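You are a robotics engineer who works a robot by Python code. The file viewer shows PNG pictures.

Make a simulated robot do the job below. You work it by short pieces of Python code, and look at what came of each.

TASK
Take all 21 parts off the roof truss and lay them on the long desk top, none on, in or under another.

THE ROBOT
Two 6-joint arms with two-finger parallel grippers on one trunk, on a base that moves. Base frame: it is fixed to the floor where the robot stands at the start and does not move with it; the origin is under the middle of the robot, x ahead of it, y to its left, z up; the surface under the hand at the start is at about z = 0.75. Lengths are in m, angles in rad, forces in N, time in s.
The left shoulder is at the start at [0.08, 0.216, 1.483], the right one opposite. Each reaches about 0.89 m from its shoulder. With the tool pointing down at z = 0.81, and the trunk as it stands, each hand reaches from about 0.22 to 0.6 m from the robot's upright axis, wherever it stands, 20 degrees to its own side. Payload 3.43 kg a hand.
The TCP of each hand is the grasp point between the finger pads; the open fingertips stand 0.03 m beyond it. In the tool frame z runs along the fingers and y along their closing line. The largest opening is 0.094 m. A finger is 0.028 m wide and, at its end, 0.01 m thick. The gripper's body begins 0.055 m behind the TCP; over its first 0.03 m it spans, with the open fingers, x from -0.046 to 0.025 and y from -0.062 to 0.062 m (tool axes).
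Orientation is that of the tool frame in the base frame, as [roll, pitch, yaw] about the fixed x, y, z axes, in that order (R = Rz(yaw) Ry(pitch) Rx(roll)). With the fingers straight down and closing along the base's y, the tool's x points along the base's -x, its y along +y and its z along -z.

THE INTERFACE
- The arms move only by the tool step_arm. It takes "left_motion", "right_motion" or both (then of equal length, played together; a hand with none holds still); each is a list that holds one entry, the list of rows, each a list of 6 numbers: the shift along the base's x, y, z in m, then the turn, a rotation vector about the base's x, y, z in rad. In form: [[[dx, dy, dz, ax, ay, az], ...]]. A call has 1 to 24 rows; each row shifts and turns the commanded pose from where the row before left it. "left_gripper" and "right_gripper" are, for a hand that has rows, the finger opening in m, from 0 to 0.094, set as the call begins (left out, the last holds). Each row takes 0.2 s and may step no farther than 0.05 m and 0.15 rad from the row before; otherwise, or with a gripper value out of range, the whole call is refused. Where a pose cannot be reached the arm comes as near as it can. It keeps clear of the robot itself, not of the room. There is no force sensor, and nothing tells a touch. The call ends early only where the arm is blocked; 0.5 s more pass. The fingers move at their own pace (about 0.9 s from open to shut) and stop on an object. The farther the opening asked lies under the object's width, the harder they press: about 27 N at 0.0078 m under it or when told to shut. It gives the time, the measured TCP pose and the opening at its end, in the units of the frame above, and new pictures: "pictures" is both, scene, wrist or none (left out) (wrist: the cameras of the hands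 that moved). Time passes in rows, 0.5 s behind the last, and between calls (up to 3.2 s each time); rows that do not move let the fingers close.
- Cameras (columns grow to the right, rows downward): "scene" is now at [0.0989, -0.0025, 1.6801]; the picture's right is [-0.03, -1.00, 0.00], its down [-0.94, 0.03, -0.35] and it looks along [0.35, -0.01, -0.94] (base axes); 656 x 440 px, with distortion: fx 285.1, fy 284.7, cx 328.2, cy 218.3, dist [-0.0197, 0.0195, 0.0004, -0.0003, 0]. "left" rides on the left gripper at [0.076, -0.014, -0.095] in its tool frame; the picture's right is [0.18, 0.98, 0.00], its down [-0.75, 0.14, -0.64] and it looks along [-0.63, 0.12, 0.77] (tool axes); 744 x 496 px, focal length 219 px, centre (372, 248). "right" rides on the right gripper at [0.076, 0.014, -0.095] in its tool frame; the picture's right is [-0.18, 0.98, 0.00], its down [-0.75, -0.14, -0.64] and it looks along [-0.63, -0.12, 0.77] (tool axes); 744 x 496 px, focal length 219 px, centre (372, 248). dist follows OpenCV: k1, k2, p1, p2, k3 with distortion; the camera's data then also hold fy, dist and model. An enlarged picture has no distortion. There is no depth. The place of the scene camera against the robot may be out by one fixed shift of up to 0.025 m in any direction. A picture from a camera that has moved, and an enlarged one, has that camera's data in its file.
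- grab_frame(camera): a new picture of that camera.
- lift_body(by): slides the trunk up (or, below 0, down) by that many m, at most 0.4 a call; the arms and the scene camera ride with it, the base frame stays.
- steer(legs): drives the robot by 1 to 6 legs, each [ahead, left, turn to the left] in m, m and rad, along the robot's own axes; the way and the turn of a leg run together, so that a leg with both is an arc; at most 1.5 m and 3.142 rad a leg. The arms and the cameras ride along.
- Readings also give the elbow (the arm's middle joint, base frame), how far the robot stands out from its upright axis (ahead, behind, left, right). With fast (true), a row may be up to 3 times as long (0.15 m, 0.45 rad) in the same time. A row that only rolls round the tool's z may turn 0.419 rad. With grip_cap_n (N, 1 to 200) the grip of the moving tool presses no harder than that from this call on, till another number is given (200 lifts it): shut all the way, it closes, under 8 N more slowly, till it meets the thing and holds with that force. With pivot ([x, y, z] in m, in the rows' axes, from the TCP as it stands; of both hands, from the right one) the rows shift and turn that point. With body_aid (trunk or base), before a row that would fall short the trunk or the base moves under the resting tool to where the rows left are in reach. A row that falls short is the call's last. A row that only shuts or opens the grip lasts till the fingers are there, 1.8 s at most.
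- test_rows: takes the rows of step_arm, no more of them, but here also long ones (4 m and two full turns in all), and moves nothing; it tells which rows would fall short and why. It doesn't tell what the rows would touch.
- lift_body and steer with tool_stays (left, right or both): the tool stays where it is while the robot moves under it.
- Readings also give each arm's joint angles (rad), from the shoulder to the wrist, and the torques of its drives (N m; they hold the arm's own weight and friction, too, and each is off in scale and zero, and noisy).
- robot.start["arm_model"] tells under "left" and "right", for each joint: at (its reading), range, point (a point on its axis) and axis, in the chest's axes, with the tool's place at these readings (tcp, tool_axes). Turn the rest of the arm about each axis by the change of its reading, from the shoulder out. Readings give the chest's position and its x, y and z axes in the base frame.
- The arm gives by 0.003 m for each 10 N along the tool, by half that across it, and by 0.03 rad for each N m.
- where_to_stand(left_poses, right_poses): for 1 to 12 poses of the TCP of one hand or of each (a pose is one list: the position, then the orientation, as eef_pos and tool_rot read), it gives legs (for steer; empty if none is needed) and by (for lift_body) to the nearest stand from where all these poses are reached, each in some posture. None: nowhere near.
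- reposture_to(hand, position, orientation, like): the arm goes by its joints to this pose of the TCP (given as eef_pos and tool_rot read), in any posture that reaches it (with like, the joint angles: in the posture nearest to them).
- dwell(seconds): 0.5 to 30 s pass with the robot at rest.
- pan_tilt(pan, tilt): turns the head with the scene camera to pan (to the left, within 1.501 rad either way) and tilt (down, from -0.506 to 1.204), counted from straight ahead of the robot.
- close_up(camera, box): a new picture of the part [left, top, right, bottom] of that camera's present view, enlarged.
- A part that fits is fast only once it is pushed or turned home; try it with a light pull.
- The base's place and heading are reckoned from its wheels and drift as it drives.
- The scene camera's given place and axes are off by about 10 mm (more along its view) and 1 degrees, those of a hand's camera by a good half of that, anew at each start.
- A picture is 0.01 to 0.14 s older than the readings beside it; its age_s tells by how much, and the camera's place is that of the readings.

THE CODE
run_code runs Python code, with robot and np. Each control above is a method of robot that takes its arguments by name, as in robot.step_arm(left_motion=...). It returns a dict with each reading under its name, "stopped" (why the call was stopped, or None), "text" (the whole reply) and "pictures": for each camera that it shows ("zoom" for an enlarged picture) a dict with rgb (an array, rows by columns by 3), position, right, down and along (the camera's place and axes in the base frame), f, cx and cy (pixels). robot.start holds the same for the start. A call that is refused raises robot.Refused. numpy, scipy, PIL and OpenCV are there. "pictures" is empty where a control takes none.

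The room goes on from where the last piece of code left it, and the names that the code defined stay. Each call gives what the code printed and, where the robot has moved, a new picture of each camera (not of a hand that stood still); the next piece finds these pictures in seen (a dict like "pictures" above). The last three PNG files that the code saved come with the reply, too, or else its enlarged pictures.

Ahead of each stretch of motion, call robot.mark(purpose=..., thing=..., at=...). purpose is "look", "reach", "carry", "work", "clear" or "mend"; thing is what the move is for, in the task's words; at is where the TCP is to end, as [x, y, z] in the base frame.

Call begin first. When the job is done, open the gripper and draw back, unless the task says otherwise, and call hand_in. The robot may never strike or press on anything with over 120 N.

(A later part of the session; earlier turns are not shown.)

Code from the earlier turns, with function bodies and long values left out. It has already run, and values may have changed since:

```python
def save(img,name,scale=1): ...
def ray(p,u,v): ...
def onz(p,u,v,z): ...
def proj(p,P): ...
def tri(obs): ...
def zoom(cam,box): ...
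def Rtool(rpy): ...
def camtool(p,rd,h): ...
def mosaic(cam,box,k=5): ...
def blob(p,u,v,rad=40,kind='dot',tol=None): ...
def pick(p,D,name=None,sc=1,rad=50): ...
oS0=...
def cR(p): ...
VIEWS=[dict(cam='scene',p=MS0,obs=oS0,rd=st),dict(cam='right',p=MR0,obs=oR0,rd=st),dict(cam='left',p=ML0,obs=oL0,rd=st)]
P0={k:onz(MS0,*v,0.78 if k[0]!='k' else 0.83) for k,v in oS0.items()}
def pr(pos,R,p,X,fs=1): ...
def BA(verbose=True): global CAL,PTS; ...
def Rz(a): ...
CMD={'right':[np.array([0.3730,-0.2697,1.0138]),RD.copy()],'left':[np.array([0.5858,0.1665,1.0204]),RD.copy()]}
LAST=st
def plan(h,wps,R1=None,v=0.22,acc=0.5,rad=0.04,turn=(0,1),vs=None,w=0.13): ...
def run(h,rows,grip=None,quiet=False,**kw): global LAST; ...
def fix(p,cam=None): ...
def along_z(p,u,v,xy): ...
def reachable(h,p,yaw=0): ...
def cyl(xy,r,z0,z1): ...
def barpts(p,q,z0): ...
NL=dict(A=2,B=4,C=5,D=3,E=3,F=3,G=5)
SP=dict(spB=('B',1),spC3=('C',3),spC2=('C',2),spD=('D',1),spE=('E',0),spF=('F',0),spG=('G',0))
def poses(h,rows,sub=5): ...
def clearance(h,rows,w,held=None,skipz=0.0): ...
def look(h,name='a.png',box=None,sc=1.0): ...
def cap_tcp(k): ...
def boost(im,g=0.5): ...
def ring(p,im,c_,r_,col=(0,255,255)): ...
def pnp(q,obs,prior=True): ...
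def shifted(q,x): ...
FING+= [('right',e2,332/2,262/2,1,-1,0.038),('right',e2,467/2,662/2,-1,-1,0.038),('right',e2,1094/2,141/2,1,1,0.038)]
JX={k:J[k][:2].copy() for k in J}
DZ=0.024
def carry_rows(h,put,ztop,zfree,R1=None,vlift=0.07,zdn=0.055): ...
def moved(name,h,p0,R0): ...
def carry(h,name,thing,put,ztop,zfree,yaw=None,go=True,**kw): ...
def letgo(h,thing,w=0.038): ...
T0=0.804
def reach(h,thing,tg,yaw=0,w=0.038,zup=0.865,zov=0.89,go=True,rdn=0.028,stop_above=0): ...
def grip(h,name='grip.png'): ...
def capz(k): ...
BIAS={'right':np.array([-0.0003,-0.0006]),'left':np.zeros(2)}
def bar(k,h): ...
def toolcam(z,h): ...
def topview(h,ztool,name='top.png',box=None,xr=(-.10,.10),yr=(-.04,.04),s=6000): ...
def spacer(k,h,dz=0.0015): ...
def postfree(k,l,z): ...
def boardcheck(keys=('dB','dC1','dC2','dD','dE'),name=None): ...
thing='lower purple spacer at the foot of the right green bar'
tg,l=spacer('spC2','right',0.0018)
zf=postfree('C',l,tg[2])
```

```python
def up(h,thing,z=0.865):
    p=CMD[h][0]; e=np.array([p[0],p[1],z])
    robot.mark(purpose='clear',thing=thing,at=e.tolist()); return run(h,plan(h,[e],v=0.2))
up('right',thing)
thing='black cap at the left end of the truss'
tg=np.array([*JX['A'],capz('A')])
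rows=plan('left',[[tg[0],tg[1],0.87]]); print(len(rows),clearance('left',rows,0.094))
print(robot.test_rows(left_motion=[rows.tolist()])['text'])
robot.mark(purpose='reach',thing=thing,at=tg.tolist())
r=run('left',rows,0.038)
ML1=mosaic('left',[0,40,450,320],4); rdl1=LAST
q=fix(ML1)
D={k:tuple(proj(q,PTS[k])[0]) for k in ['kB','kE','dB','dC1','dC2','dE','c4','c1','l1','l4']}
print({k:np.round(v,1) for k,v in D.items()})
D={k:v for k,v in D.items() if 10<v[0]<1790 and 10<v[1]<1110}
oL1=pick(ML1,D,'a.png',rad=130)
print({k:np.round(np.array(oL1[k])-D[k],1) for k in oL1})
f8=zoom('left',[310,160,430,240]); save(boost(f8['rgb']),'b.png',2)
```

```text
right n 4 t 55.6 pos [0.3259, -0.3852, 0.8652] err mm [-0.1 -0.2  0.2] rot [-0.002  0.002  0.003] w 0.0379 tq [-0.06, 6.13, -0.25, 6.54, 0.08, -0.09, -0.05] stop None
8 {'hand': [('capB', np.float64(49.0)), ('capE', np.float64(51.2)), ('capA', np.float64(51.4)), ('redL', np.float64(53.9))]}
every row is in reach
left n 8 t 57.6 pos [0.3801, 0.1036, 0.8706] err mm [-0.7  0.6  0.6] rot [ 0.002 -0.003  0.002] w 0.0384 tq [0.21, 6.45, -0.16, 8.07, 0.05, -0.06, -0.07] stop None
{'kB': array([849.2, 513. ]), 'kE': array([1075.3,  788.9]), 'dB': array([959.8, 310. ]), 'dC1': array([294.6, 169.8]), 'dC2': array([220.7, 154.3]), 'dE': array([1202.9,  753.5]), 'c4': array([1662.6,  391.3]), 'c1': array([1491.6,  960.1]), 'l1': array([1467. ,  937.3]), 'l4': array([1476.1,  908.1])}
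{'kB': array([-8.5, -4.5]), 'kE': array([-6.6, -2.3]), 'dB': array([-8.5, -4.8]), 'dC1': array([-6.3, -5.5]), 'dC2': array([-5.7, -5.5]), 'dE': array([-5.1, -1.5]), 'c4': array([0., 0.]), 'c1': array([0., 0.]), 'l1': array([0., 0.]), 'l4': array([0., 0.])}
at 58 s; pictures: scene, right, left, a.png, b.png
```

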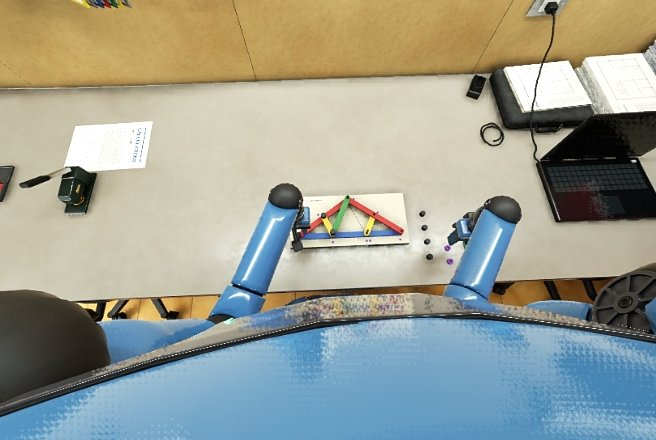

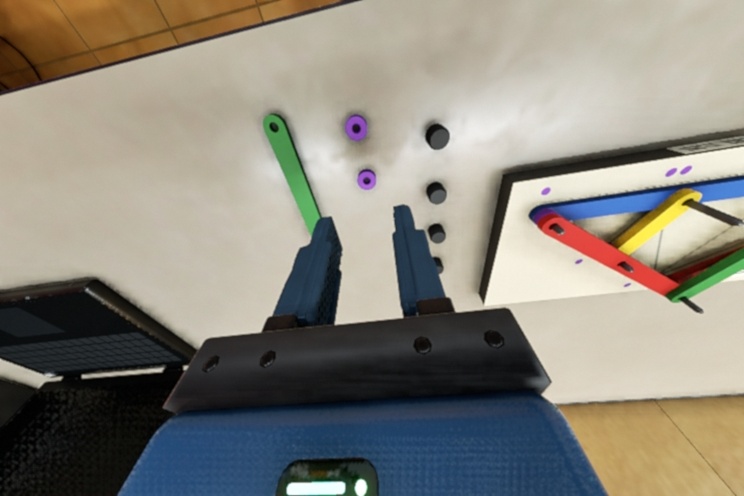

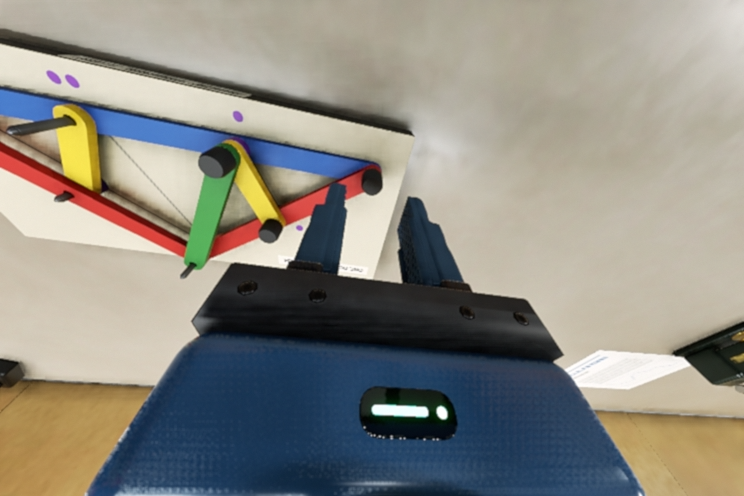

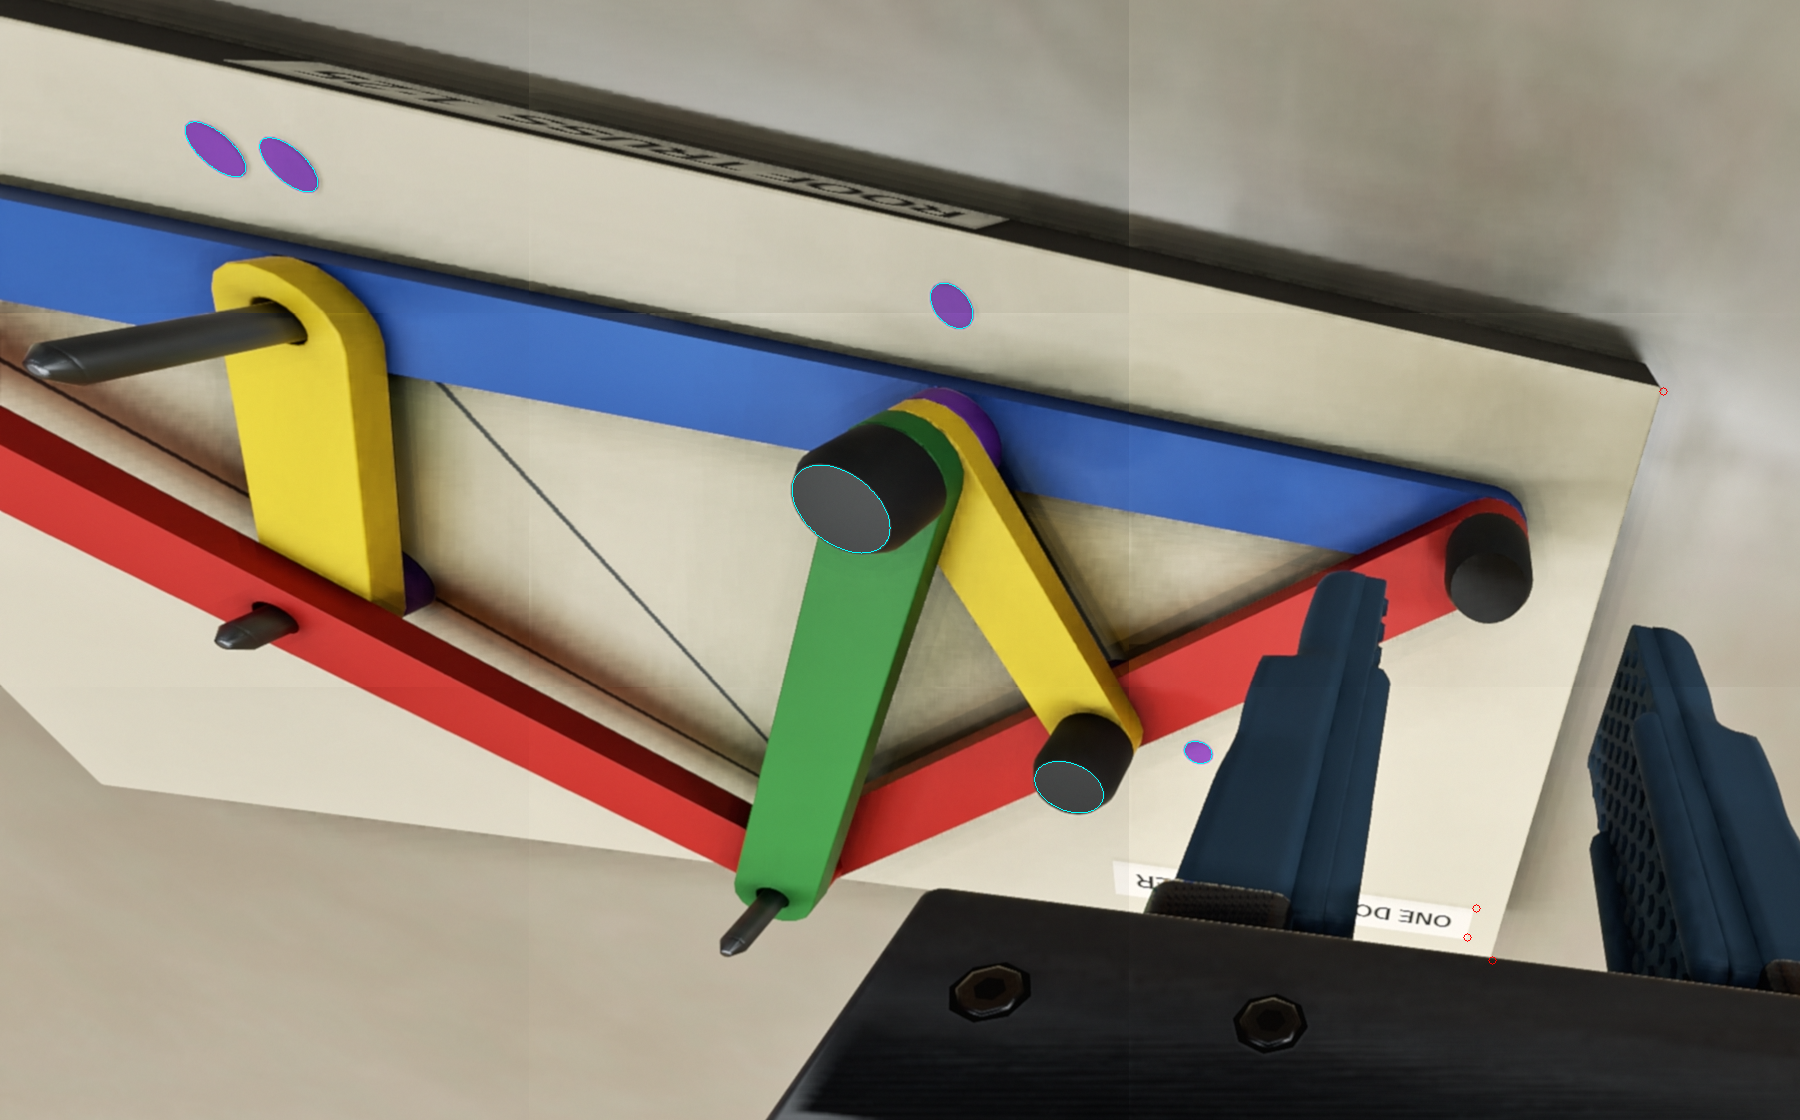

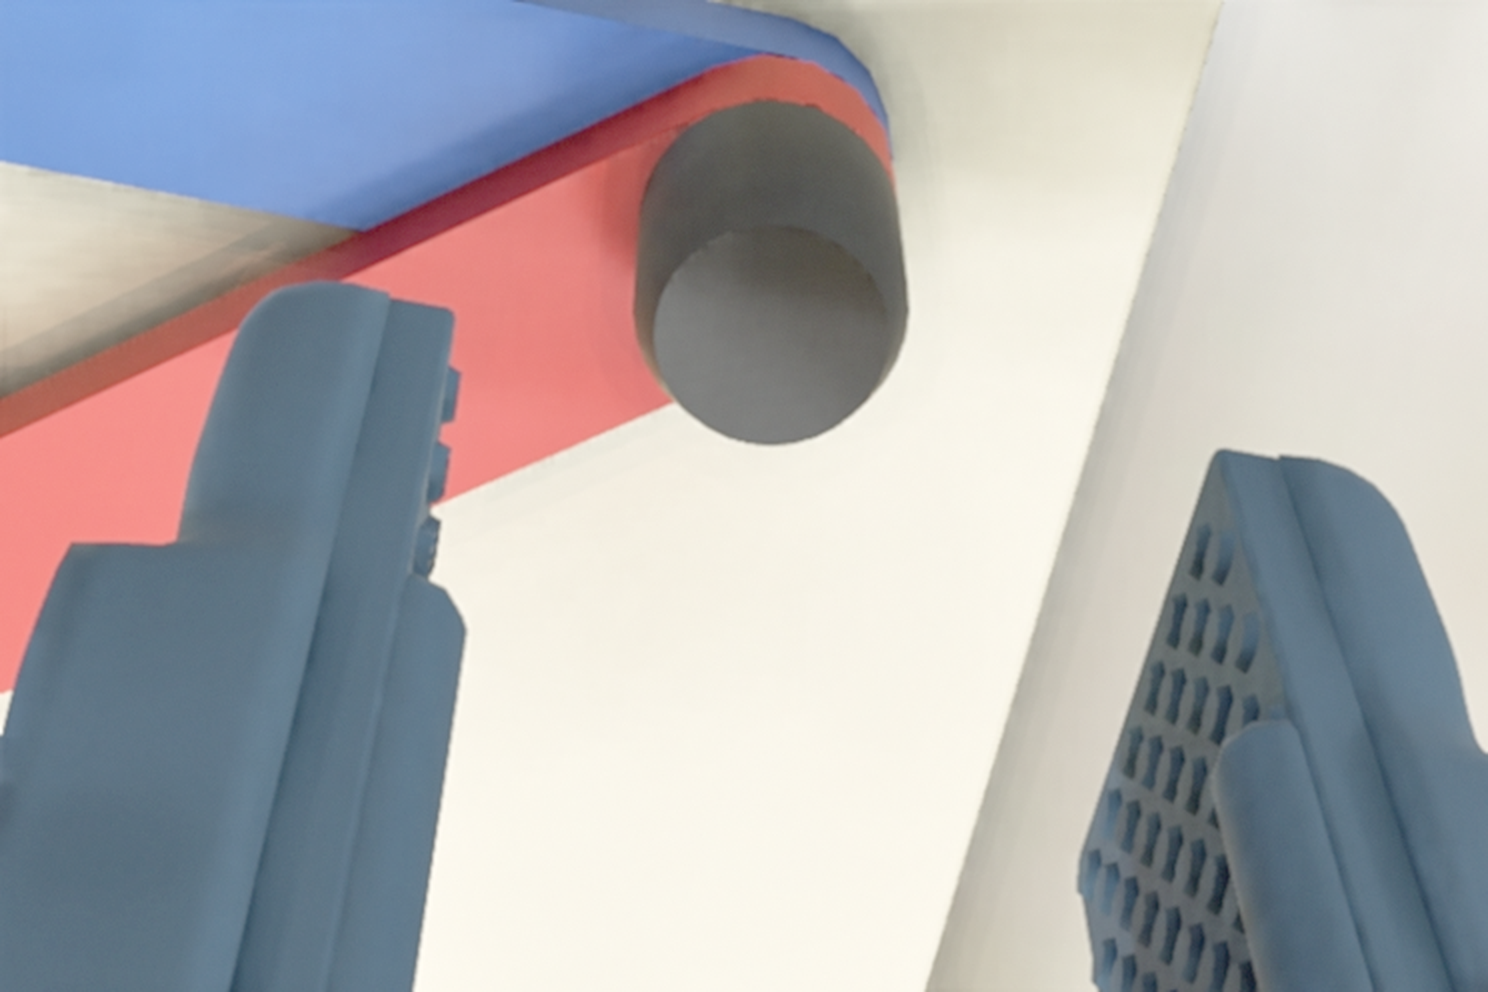

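```python
def conv(z,M,u,v): return ((u-z['cx'])*M['f']/z['f']+M['cx'],(v-z['cy'])*M['f']/z['f']+M['cy'])
o={k:oL1[k] for k in ['kB','kE','dB','dC1','dC2','dE']}; o['c4']=(1660,387); o['c2']=(102,784); o['kA']=conv(f8,ML1,770/2,335/2)
VIEWS.append(dict(cam='left',p=ML1,obs=o,rd=rdl1))
FING+= [('left',f8,453/2,310/2,1,-1,0.038),('left',f8,1218/2,450/2,1,1,0.038),('left',f8,1078/2,880/2,-1,1,0.038)]
P0.update(PTS); g=BA()
q=shifted(fix(ML1),VIEWS[-1]['d'])
for k,uv in (('C',(37,372)),('F',(220,640)),('G',(727,953))): print(k,along_z(q,*uv,PTS['k'+k]).round(4))
qt=toolcam(f8,'left'); print('cap in tool',onz(qt,385,167.5,0.87-PTS['kA'][2]))
```

```text
cost 33.59180860540014 244
scene [-0.0178  0.0021  0.015   0.0094 -0.0004  0.0135  0.0002]
right [ 0.0035 -0.0072 -0.0013  0.009   0.0053 -0.0034  0.0014]
left [-0.0032  0.004  -0.0011 -0.0029  0.0121 -0.0005 -0.0005]
g [7.726e-01 2.030e-02 1.360e-02 7.000e-04 3.000e-02] [0.0013 0.0015 0.0002 0.0002 0.0007]
c1 [0.5254 0.1313 0.7726] [0.0009 0.0006 0.0013]
c2 [ 0.5234 -0.2575  0.7726] [0.001  0.0006 0.0013]
c3 [ 0.3443 -0.2565  0.7726] [0.0008 0.0005 0.0013]
c4 [0.3459 0.1313 0.7726] [0.0007 0.0006 0.0013]
dB [ 0.3582 -0.0077  0.7726] [0.0007 0.0004 0.0013]
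dC1 [ 0.3578 -0.1176  0.7726] [0.0007 0.0003 0.0013]
dC2 [ 0.3577 -0.1286  0.7726] [0.0007 0.0003 0.0013]
dD [ 0.3574 -0.2275  0.7726] [0.0007 0.0004 0.0013]
dE [0.4565 0.0372 0.7726] [0.0008 0.0004 0.0013]
dF [ 0.4557 -0.1634  0.7726] [0.0008 0.0004 0.0013]
dG [ 0.5101 -0.0871  0.7726] [0.0009 0.0004 0.0013]
kA [0.3803 0.1019 0.806 ] [0.0007 0.0005 0.0013]
kB [ 0.3798 -0.0078  0.8219] [0.0007 0.0004 0.0012]
kC [ 0.3794 -0.1176  0.8298] [0.0007 0.0003 0.0013]
kD [ 0.3792 -0.2275  0.8134] [0.0008 0.0004 0.0018]
kE [0.4399 0.0194 0.8139] [0.0007 0.0004 0.0013]
kF [ 0.4394 -0.1454  0.8136] [0.0008 0.0004 0.0014]
kG [ 0.4995 -0.0632  0.8301] [0.0008 0.0004 0.0013]
l1 [0.5159 0.1212 0.7726] [0.0009 0.0006 0.0013]
l2 [0.5153 0.0121 0.7726] [0.0009 0.0005 0.0013]
l3 [0.5014 0.0122 0.7726] [0.0009 0.0006 0.0013]
l4 [0.502  0.1216 0.7726] [0.0009 0.0006 0.0013]
[('right', 'l3', array([-4.2, -0.8])), ('right', 'fing', array([-0.8, -7.7])), ('left', 'fing', array([-2.9, -0.6])), ('left', 'fing', array([-2.9,  5.1])), ('right', 'fing', array([-0.4,  2.2])), ('left', 'fing', array([-0.4, -4. ]))]
[[ 0.      0.     -0.      0.     -0.0001 -0.0001]
 [ 0.0002  0.0002  0.0001  0.0009 -0.0005  0.0003]
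 [-0.0004  0.0002 -0.0002  0.0007  0.0008 -0.0001]
 [ 0.0001  0.      0.0001 -0.0001 -0.0004 -0.0002]
 [-0.0002 -0.0011 -0.     -0.001   0.0009 -0.0005]
 [ 0.0003  0.0004  0.      0.0001 -0.0007  0.0002]]
C [ 0.38   -0.1174  0.8233]
F [ 0.4389 -0.1457  0.807 ]
G [ 0.4997 -0.063   0.8234]
cap in tool [ 0.00020852 -0.00084558  0.06396375]
at 58 s; pictures: none, as the robot has not moved
```

```python
J={k[1]:PTS[k].copy() for k in PTS if k[0]=='k'}; JX={k:J[k][:2].copy() for k in J}; ZV=0.7726
BIAS={'right':np.array([0.0,-0.0003]),'left':np.array([0.0,0.0])}
tg=np.array([*JX['A'],capz('A')])
run('left',plan('left',[tg+[0,0,.01],tg],vs=[0.12,0.06],rad=0))
grip('left')
carry('left','capA',thing,[0.335,0.195,capz('A')-.016-DZ],capz('A')+0.045,capz('A')+0.02)
letgo('left',thing)
```

```text
left n 4 t 58.8 pos [0.3791, 0.1014, 0.8211] err mm [-1.2 -0.5 -0.9] rot [ 0.002 -0.002  0.002] w 0.0384 tq [-0.03, 6.16, -0.22, 8.02, -0.05, 0.03, -0.05] stop None
left n 1 t 59.5 pos [0.3791, 0.1016, 0.8207] err mm [-1.2 -0.3 -1.3] rot [-0.    -0.002  0.002] w 0.017 tq [-0.46, 6.82, -0.31, 7.94, -0.03, -0.01, 0.01] stop None
9 {'hand': [('postA', np.float64(5.8)), ('redL', np.float64(7.3)), ('blue', np.float64(15.3)), ('board', np.float64(23.3))], 'held': [('postA', np.float64(14.0)), ('redL', np.float64(26.0)), ('blue', np.float64(34.0)), ('board', np.float64(42.0))]}
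left n 9 t 61.7 pos [0.3355, 0.1954, 0.7817] err mm [ 0.5  0.4 -0.3] rot [ 0.002 -0.002  0.002] w 0.017 tq [-0.03, 3.93, -0.25, 7.85, -0.02, 0.01, -0.03] stop None
left n 1 t 62.4 pos [0.3356, 0.1954, 0.7815] err mm [ 0.6  0.4 -0.5] rot [ 0.002 -0.002  0.002] w 0.0378 tq [-0.21, 4.11, -0.16, 7.67, -0.05, -0.03, -0.03] stop None
at 62 s; pictures: scene, left, grip.png, rel.png
```

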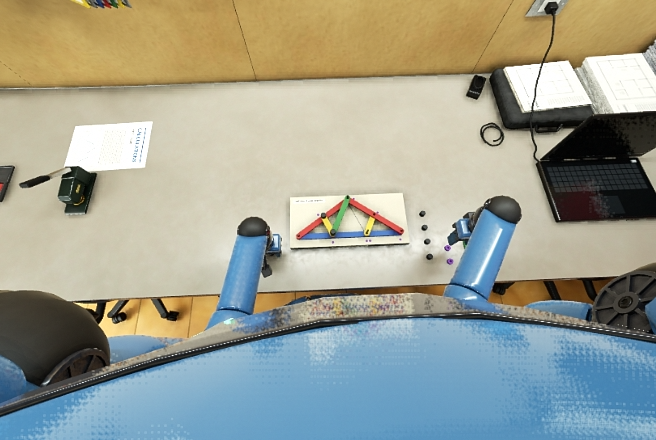

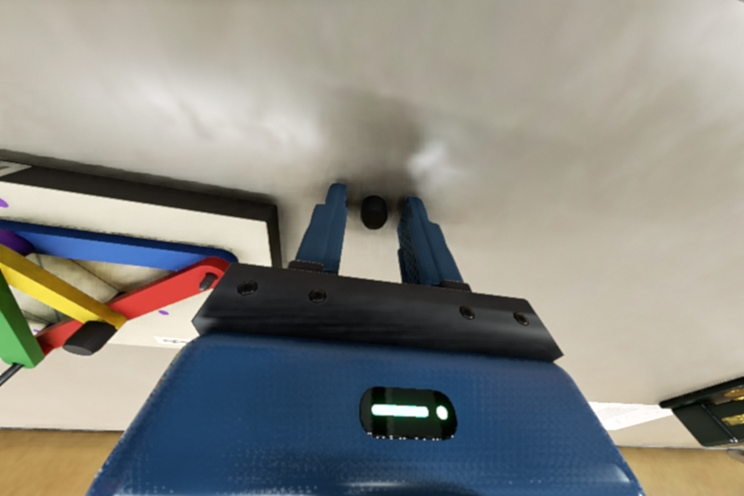

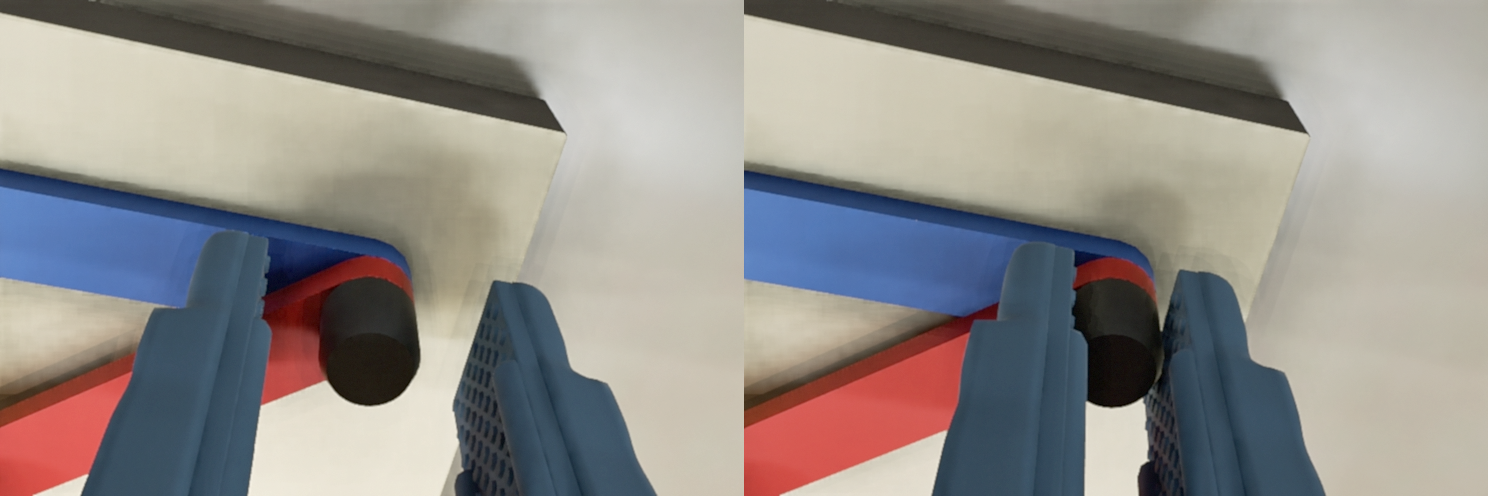

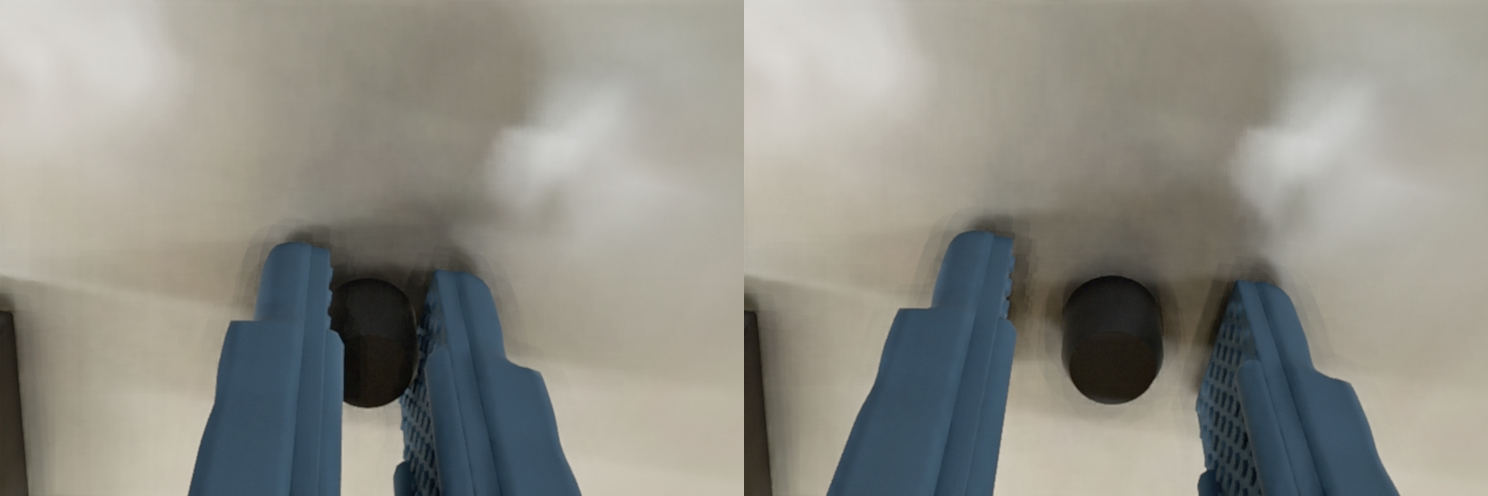

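```python
thing='black cap in the middle of the left rafter'
reach('left',thing,[*JX['E'],capz('E')],zup=0.862,zov=0.885)
grip('left')
carry('left','capE',thing,[0.435,0.195,capz('E')-.024-DZ],capz('E')+0.045,capz('E')+0.02)
letgo('left',thing)
```

```text
11 {'hand': [('yelL', np.float64(5.8)), ('grnL', np.float64(8.5)), ('capA', np.float64(9.8)), ('capE', np.float64(10.0))]}
left n 11 t 65.0 pos [0.439, 0.0205, 0.8285] err mm [-0.9  1.1 -1.5] rot [ 0.002 -0.002  0.002] w 0.0378 tq [-0.16, 10.65, -0.2, 8.26, 0.0, 0.04, -0.03] stop None
left n 1 t 65.9 pos [0.4381, 0.0183, 0.8288] err mm [-1.8 -1.1 -1.2] rot [ 0.002 -0.002  0.002] w 0.017 tq [0.13, 11.11, -0.2, 7.61, -0.13, -0.05, -0.03] stop None
10 {'hand': [('postE', np.float64(6.0)), ('yelL', np.float64(7.5)), ('redL', np.float64(15.5)), ('grnL', np.float64(17.6))], 'held': [('postE', np.float64(16.4)), ('yelL', np.float64(28.3)), ('redL', np.float64(36.3)), ('board', np.float64(41.7))]}
left n 10 t 68.3 pos [0.4339, 0.1957, 0.7823] err mm [-1.1  0.7  0.3] rot [ 0.002 -0.002  0.002] w 0.017 tq [0.01, 8.6, -0.2, 7.79, -0.01, -0.09, -0.05] stop None
left n 1 t 69.3 pos [0.4347, 0.1936, 0.7821] err mm [-0.3 -1.4  0.1] rot [ 0.002 -0.002  0.002] w 0.0383 tq [-0.25, 8.92, -0.16, 7.54, -0.07, -0.03, -0.01] stop None
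at 69 s; pictures: scene, left, grip.png, rel.png
```

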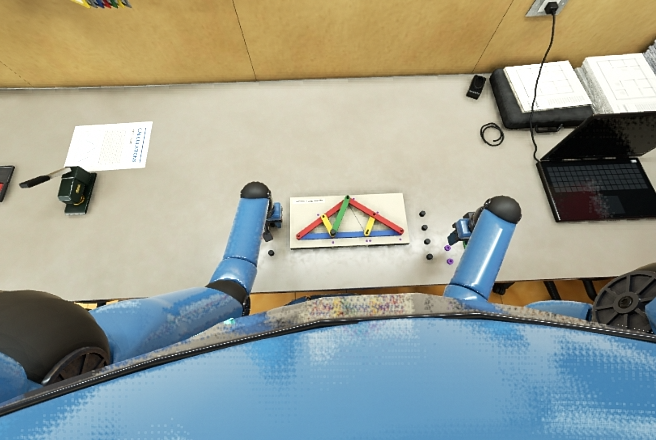

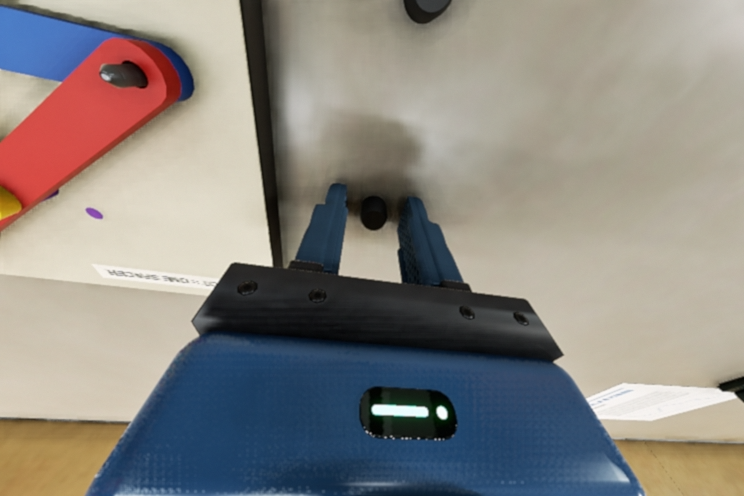

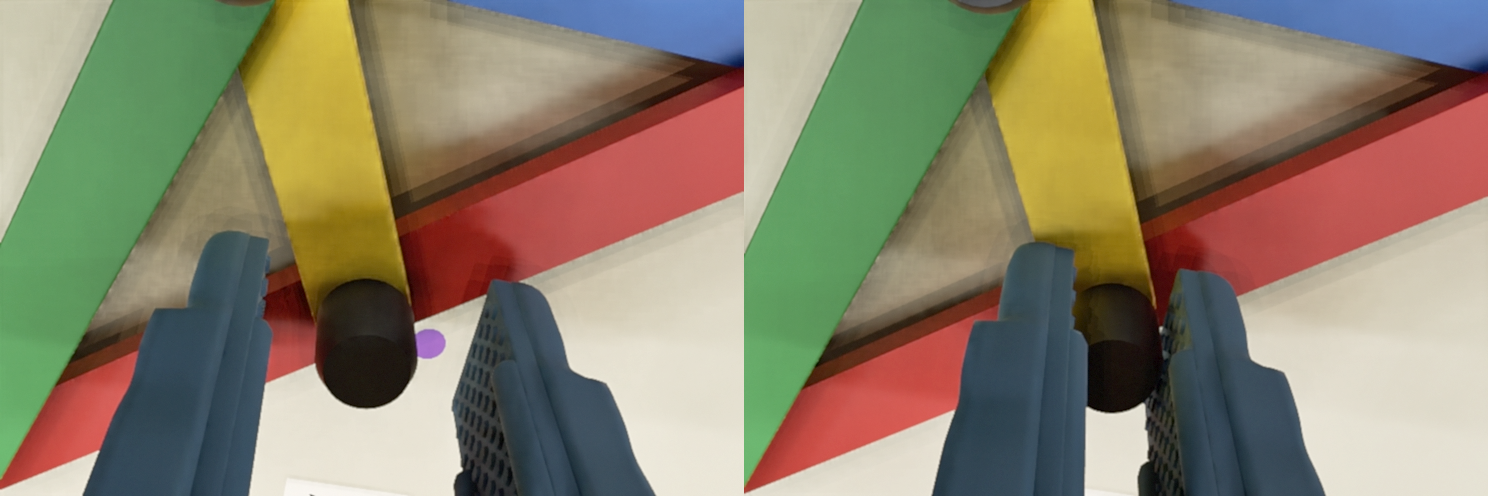

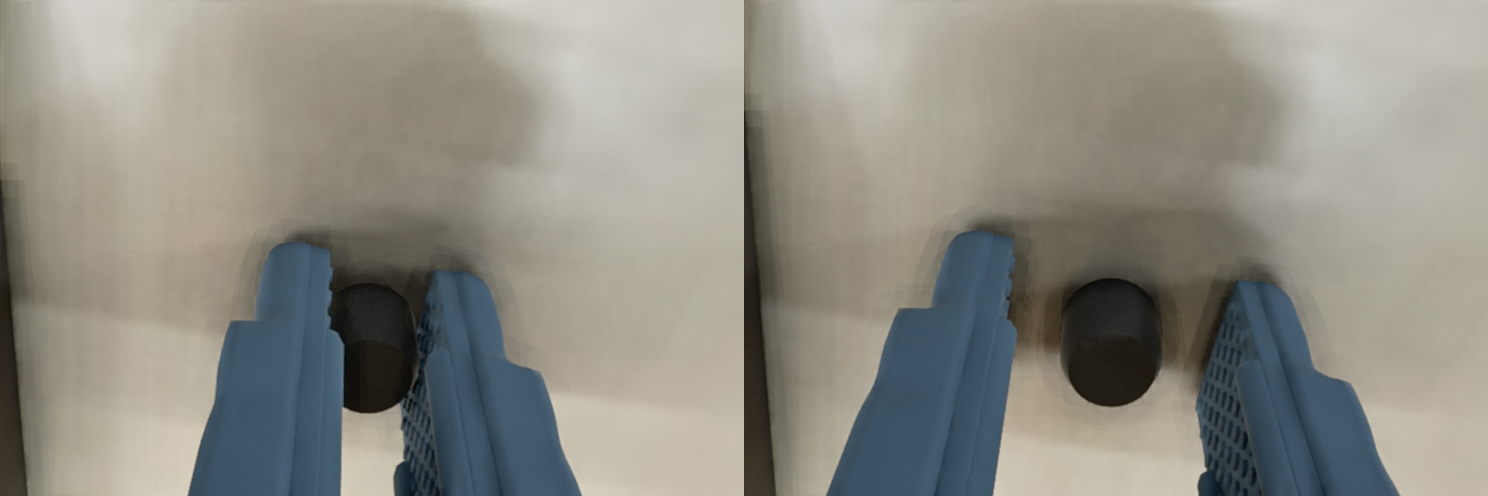

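```python
thing='black cap at the foot of the left green bar'
reach('left',thing,[*JX['B'],capz('B')],zup=0.865,zov=0.892)
grip('left')
carry('left','capB',thing,[0.385,0.195,capz('B')-.032-DZ-.0005],capz('B')+0.042,capz('B')+0.02)
letgo('left',thing)
```

```text
11 {'hand': [('grnL', np.float64(6.0)), ('capB', np.float64(9.8)), ('capE', np.float64(10.0)), ('yelL', np.float64(13.8))]}
left n 11 t 71.9 pos [0.3783, -0.0079, 0.8395] err mm [-1.5 -0.1  1.5] rot [ 0.002 -0.002  0.002] w 0.0383 tq [0.12, 8.71, -0.22, 7.69, 0.02, 0.05, -0.08] stop None
left n 1 t 72.7 pos [0.3784, -0.0078, 0.8391] err mm [-1.4 -0.   1.1] rot [ 0.002 -0.002  0.002] w 0.0174 tq [0.39, 8.37, -0.16, 7.81, -0.28, -0.23, -0.03] stop None
11 {'hand': [('postB', np.float64(5.8)), ('grnL', np.float64(7.4)), ('yelL', np.float64(15.4)), ('postA', np.float64(22.6))], 'held': [('postB', np.float64(14.6)), ('postA', np.float64(19.5)), ('grnL', np.float64(26.6)), ('redL', np.float64(29.9))]}
left n 11 t 75.2 pos [0.3842, 0.196, 0.7818] err mm [-0.8  1.   0.3] rot [ 0.002 -0.002  0.002] w 0.0174 tq [-0.62, 5.84, -0.2, 6.28, -0.14, 0.19, 0.03] stop None
left n 1 t 76.0 pos [0.3845, 0.1962, 0.7817] err mm [-0.5  1.2  0.2] rot [ 0.002 -0.002  0.002] w 0.0383 tq [-0.16, 6.05, -0.3, 7.85, -0.03, -0.01, -0.03] stop None
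at 76 s; pictures: scene, left, grip.png, rel.png
```

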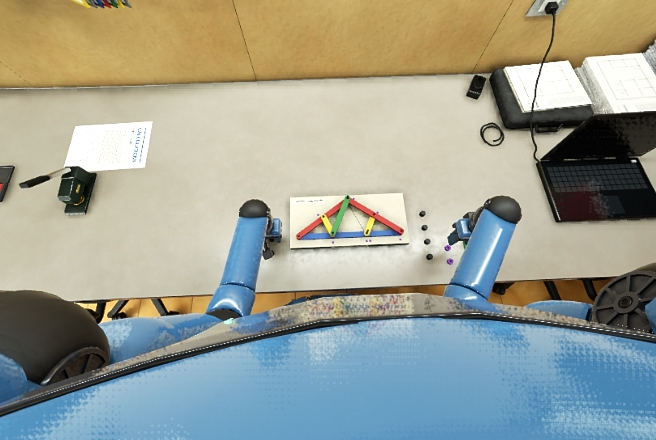

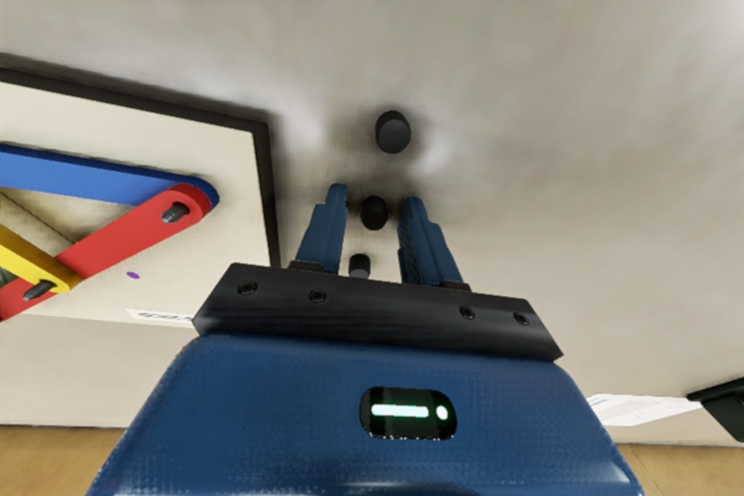

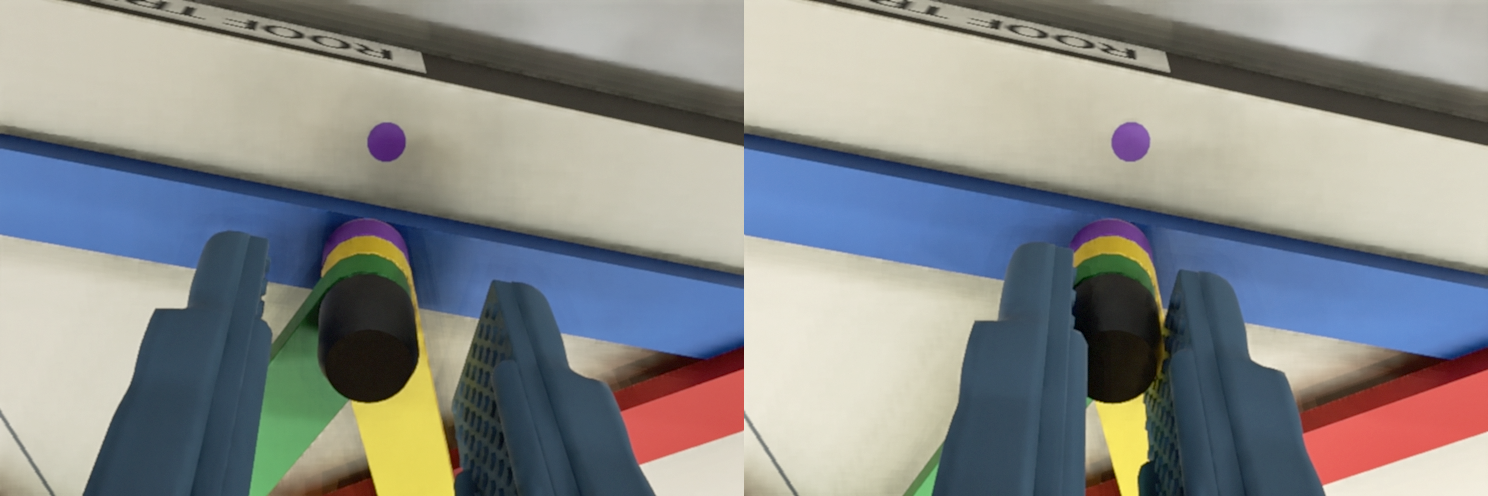

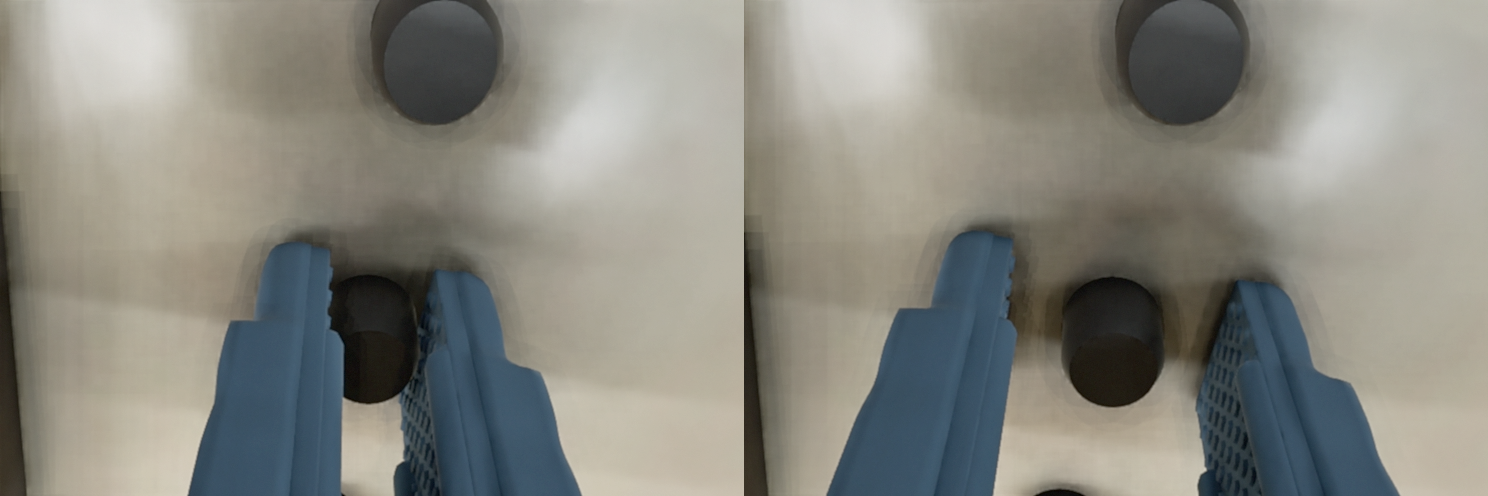

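```python
thing='left green bar'
tg,yaw,l=bar('grnL','left'); print(tg,yaw)
reach('left',thing,tg,yaw,zup=0.86,zov=0.882)
im=topview('left',tg[2]-(ZV+.008*l+.008),box=[270,20,480,310])
```

```text
[ 0.43966611 -0.03547238  0.8292    ] -0.4333379557873121
12 {'hand': [('capB', np.float64(9.8)), ('grnL', np.float64(9.8)), ('yelL', np.float64(11.9)), ('redL', np.float64(12.6))]}
left n 12 t 79.0 pos [0.4384, -0.0344, 0.8295] err mm [-1.3  1.1  0.3] rot [-0.001 -0.003 -0.001] w 0.0383 tq [0.13, 12.13, -0.18, 8.12, -0.03, 0.04, -0.06] stop None
at 79 s; pictures: scene, left, top.png
```

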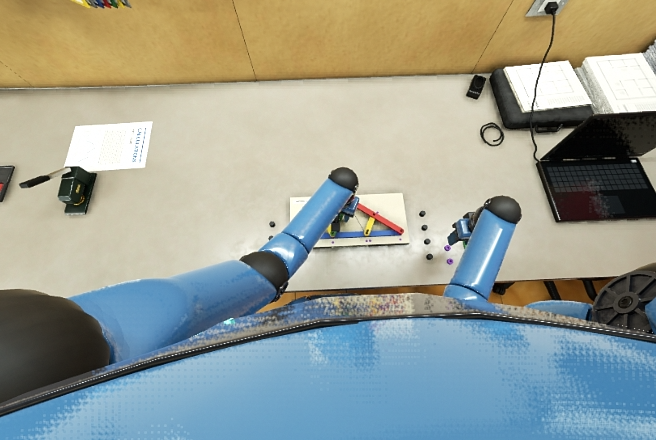

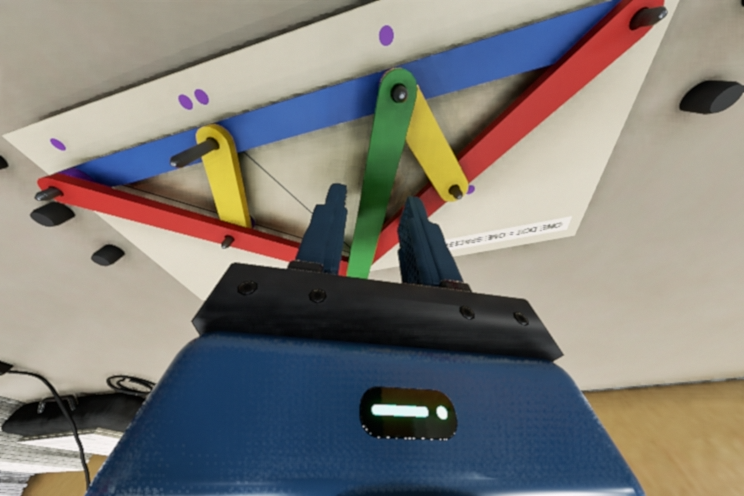

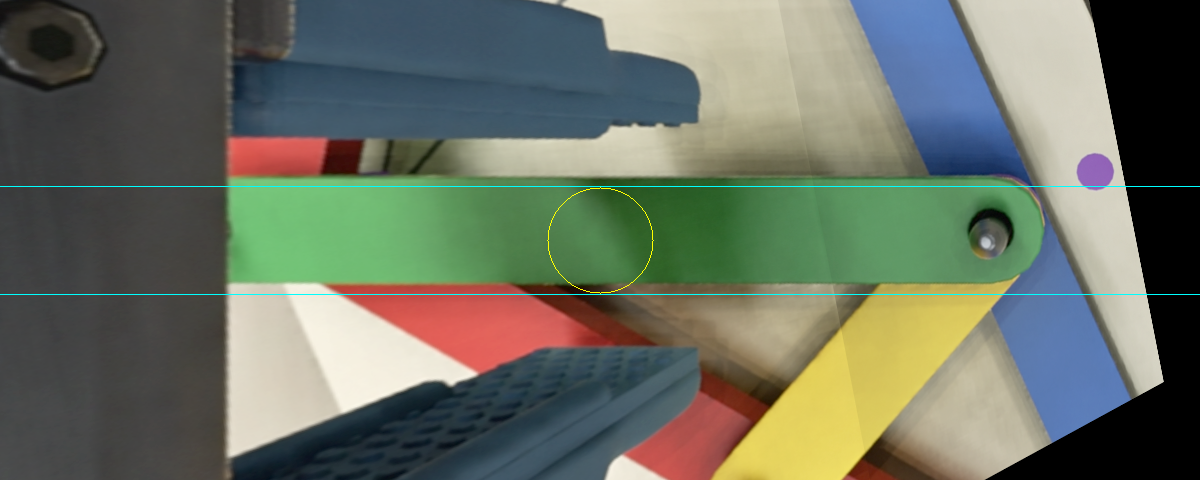

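```python
zl=look('left',None); qt=toolcam(zl,'left'); y0=onz(qt,369,366,0.838-0.8219); print('held cap centre in tool',y0)
def grip(h,dy=0.0,dx=0.0,name='grip.png'):
    a=look(h,None); d=CMD[h][1]@np.array([dx,dy,0])
    r=run(h,[[*d,0,0,0],[0]*6] if np.linalg.norm(d)>1e-5 else [[0]*6],0.0); b=look(h,None)
    save(boost(np.hstack([a['rgb'],b['rgb']]),0.7),name)
    assert 0.0145<r[h+'_grip_width']<0.0195, r[h+'_grip_width']
dy=np.clip(-0.0016-y0[1],-0.0016,0); print(dy)
grip('left',dy)
zf=postfree('G',l,tg[2])
carry('left','grnL',thing,[0.335,0.26,tg[2]-.008*l-DZ],zf+0.025,zf,yaw=0,vlift=0.06,zdn=0.065)
letgo('left',thing)
```

```text
held cap centre in tool [ 0.00097624 -0.00011879  0.0161    ]
-0.0014812087991973443
left n 2 t 79.9 pos [0.4384, -0.0353, 0.8287] err mm [-0.6  1.5 -0.5] rot [ 0.    -0.001 -0.001] w 0.0169 tq [-0.15, 12.81, -0.26, 7.54, -0.07, 0.01, -0.03] stop None
15 {'hand': [('redL', np.float64(14.6)), ('yelL', np.float64(19.5)), ('postE', np.float64(25.4)), ('capA', np.float64(28.2))], 'held': [('postG', np.float64(8.7)), ('postB', np.float64(16.7)), ('postA', np.float64(33.3)), ('postE', np.float64(35.1))]}
left n 15 t 83.4 pos [0.3336, 0.2602, 0.7823] err mm [-1.4  0.2  1.1] rot [-0.001 -0.001 -0.001] w 0.0169 tq [0.16, 3.66, -0.26, 7.42, 0.03, -0.07, -0.06] stop None
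left n 1 t 84.1 pos [0.3335, 0.2601, 0.782] err mm [-1.5  0.1  0.8] rot [-0.001 -0.001 -0.001] w 0.0382 tq [-0.27, 4.53, -0.26, 7.37, -0.07, -0.09, -0.02] stop None
at 84 s; pictures: scene, left, grip.png, rel.png
```

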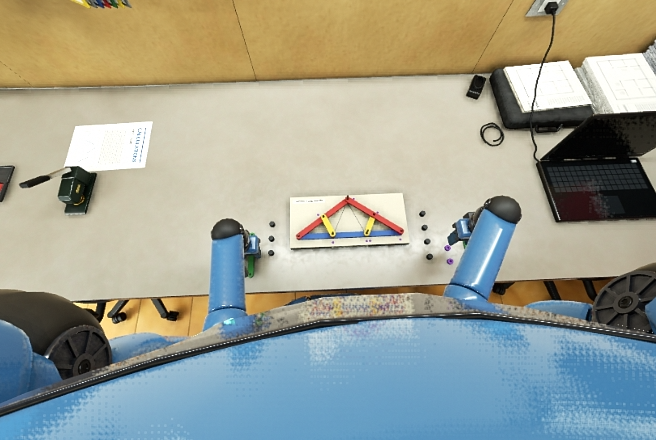

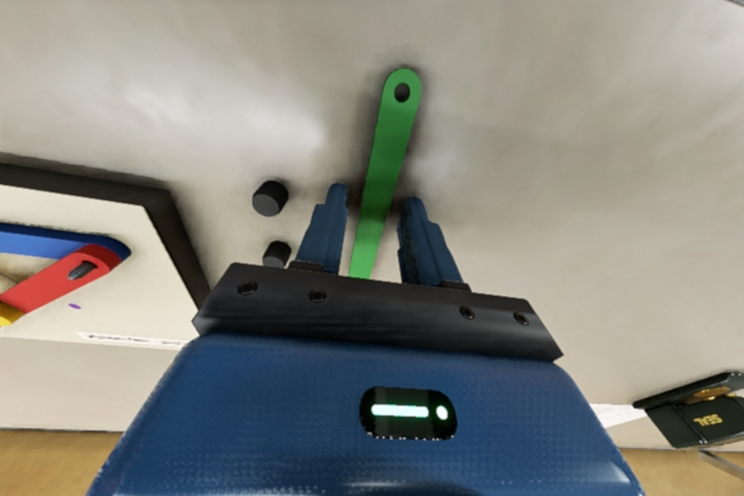

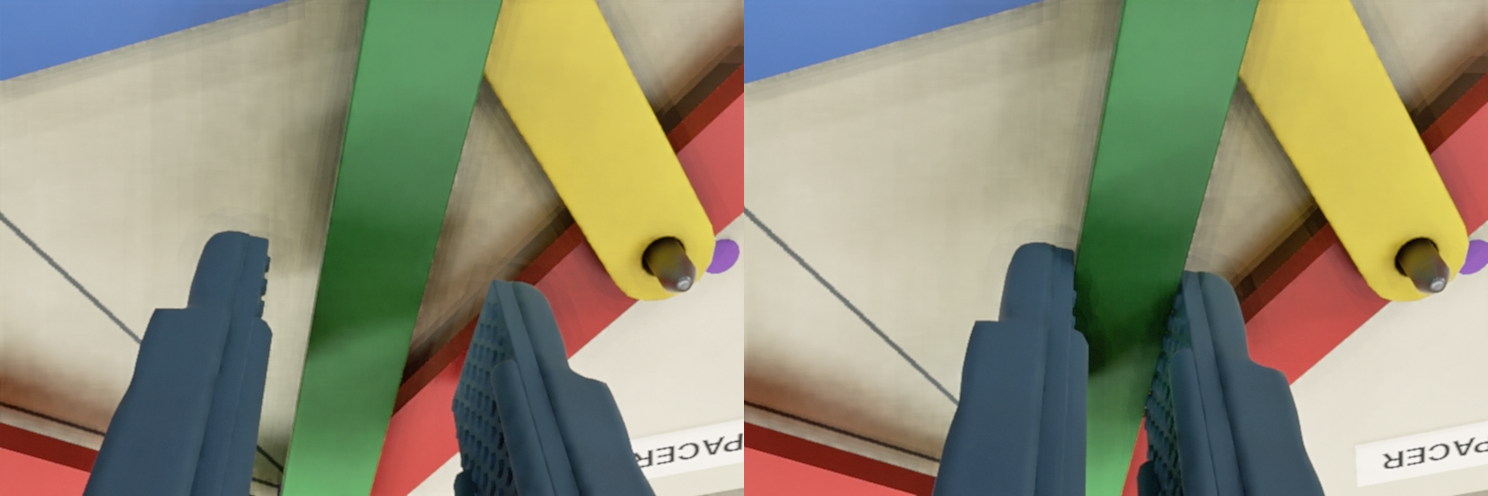

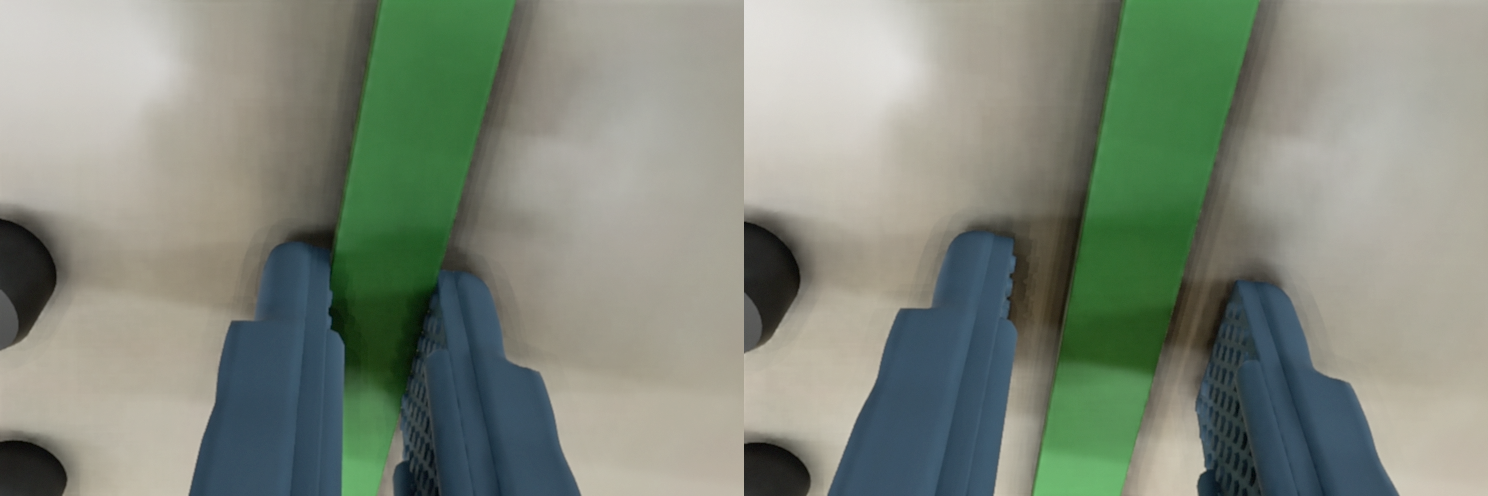

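```python
thing='left yellow bar'
BIAS['left']=np.array([0.0007,-0.0005])
tg,yaw,l=bar('yelL','left'); print(tg,yaw)
reach('left',thing,tg,yaw,zup=0.86,zov=0.882)
im=topview('left',tg[2]-(ZV+.008*l+.008),box=[270,20,480,310])
```

```text
[0.41052231 0.00532398 0.8212    ] 0.4250904553767776
13 {'hand': [('redL', np.float64(6.4)), ('grnL', np.float64(8.3)), ('yelL', np.float64(9.8)), ('blue', np.float64(12.6))]}
left n 13 t 87.2 pos [0.4098, 0.0047, 0.8205] err mm [-0.7 -0.6 -0.7] rot [0.005 0.003 0.002] w 0.0382 tq [-0.34, 10.79, -0.2, 7.45, -0.02, 0.07, 0.01] stop None
at 87 s; pictures: scene, left, top.png
```

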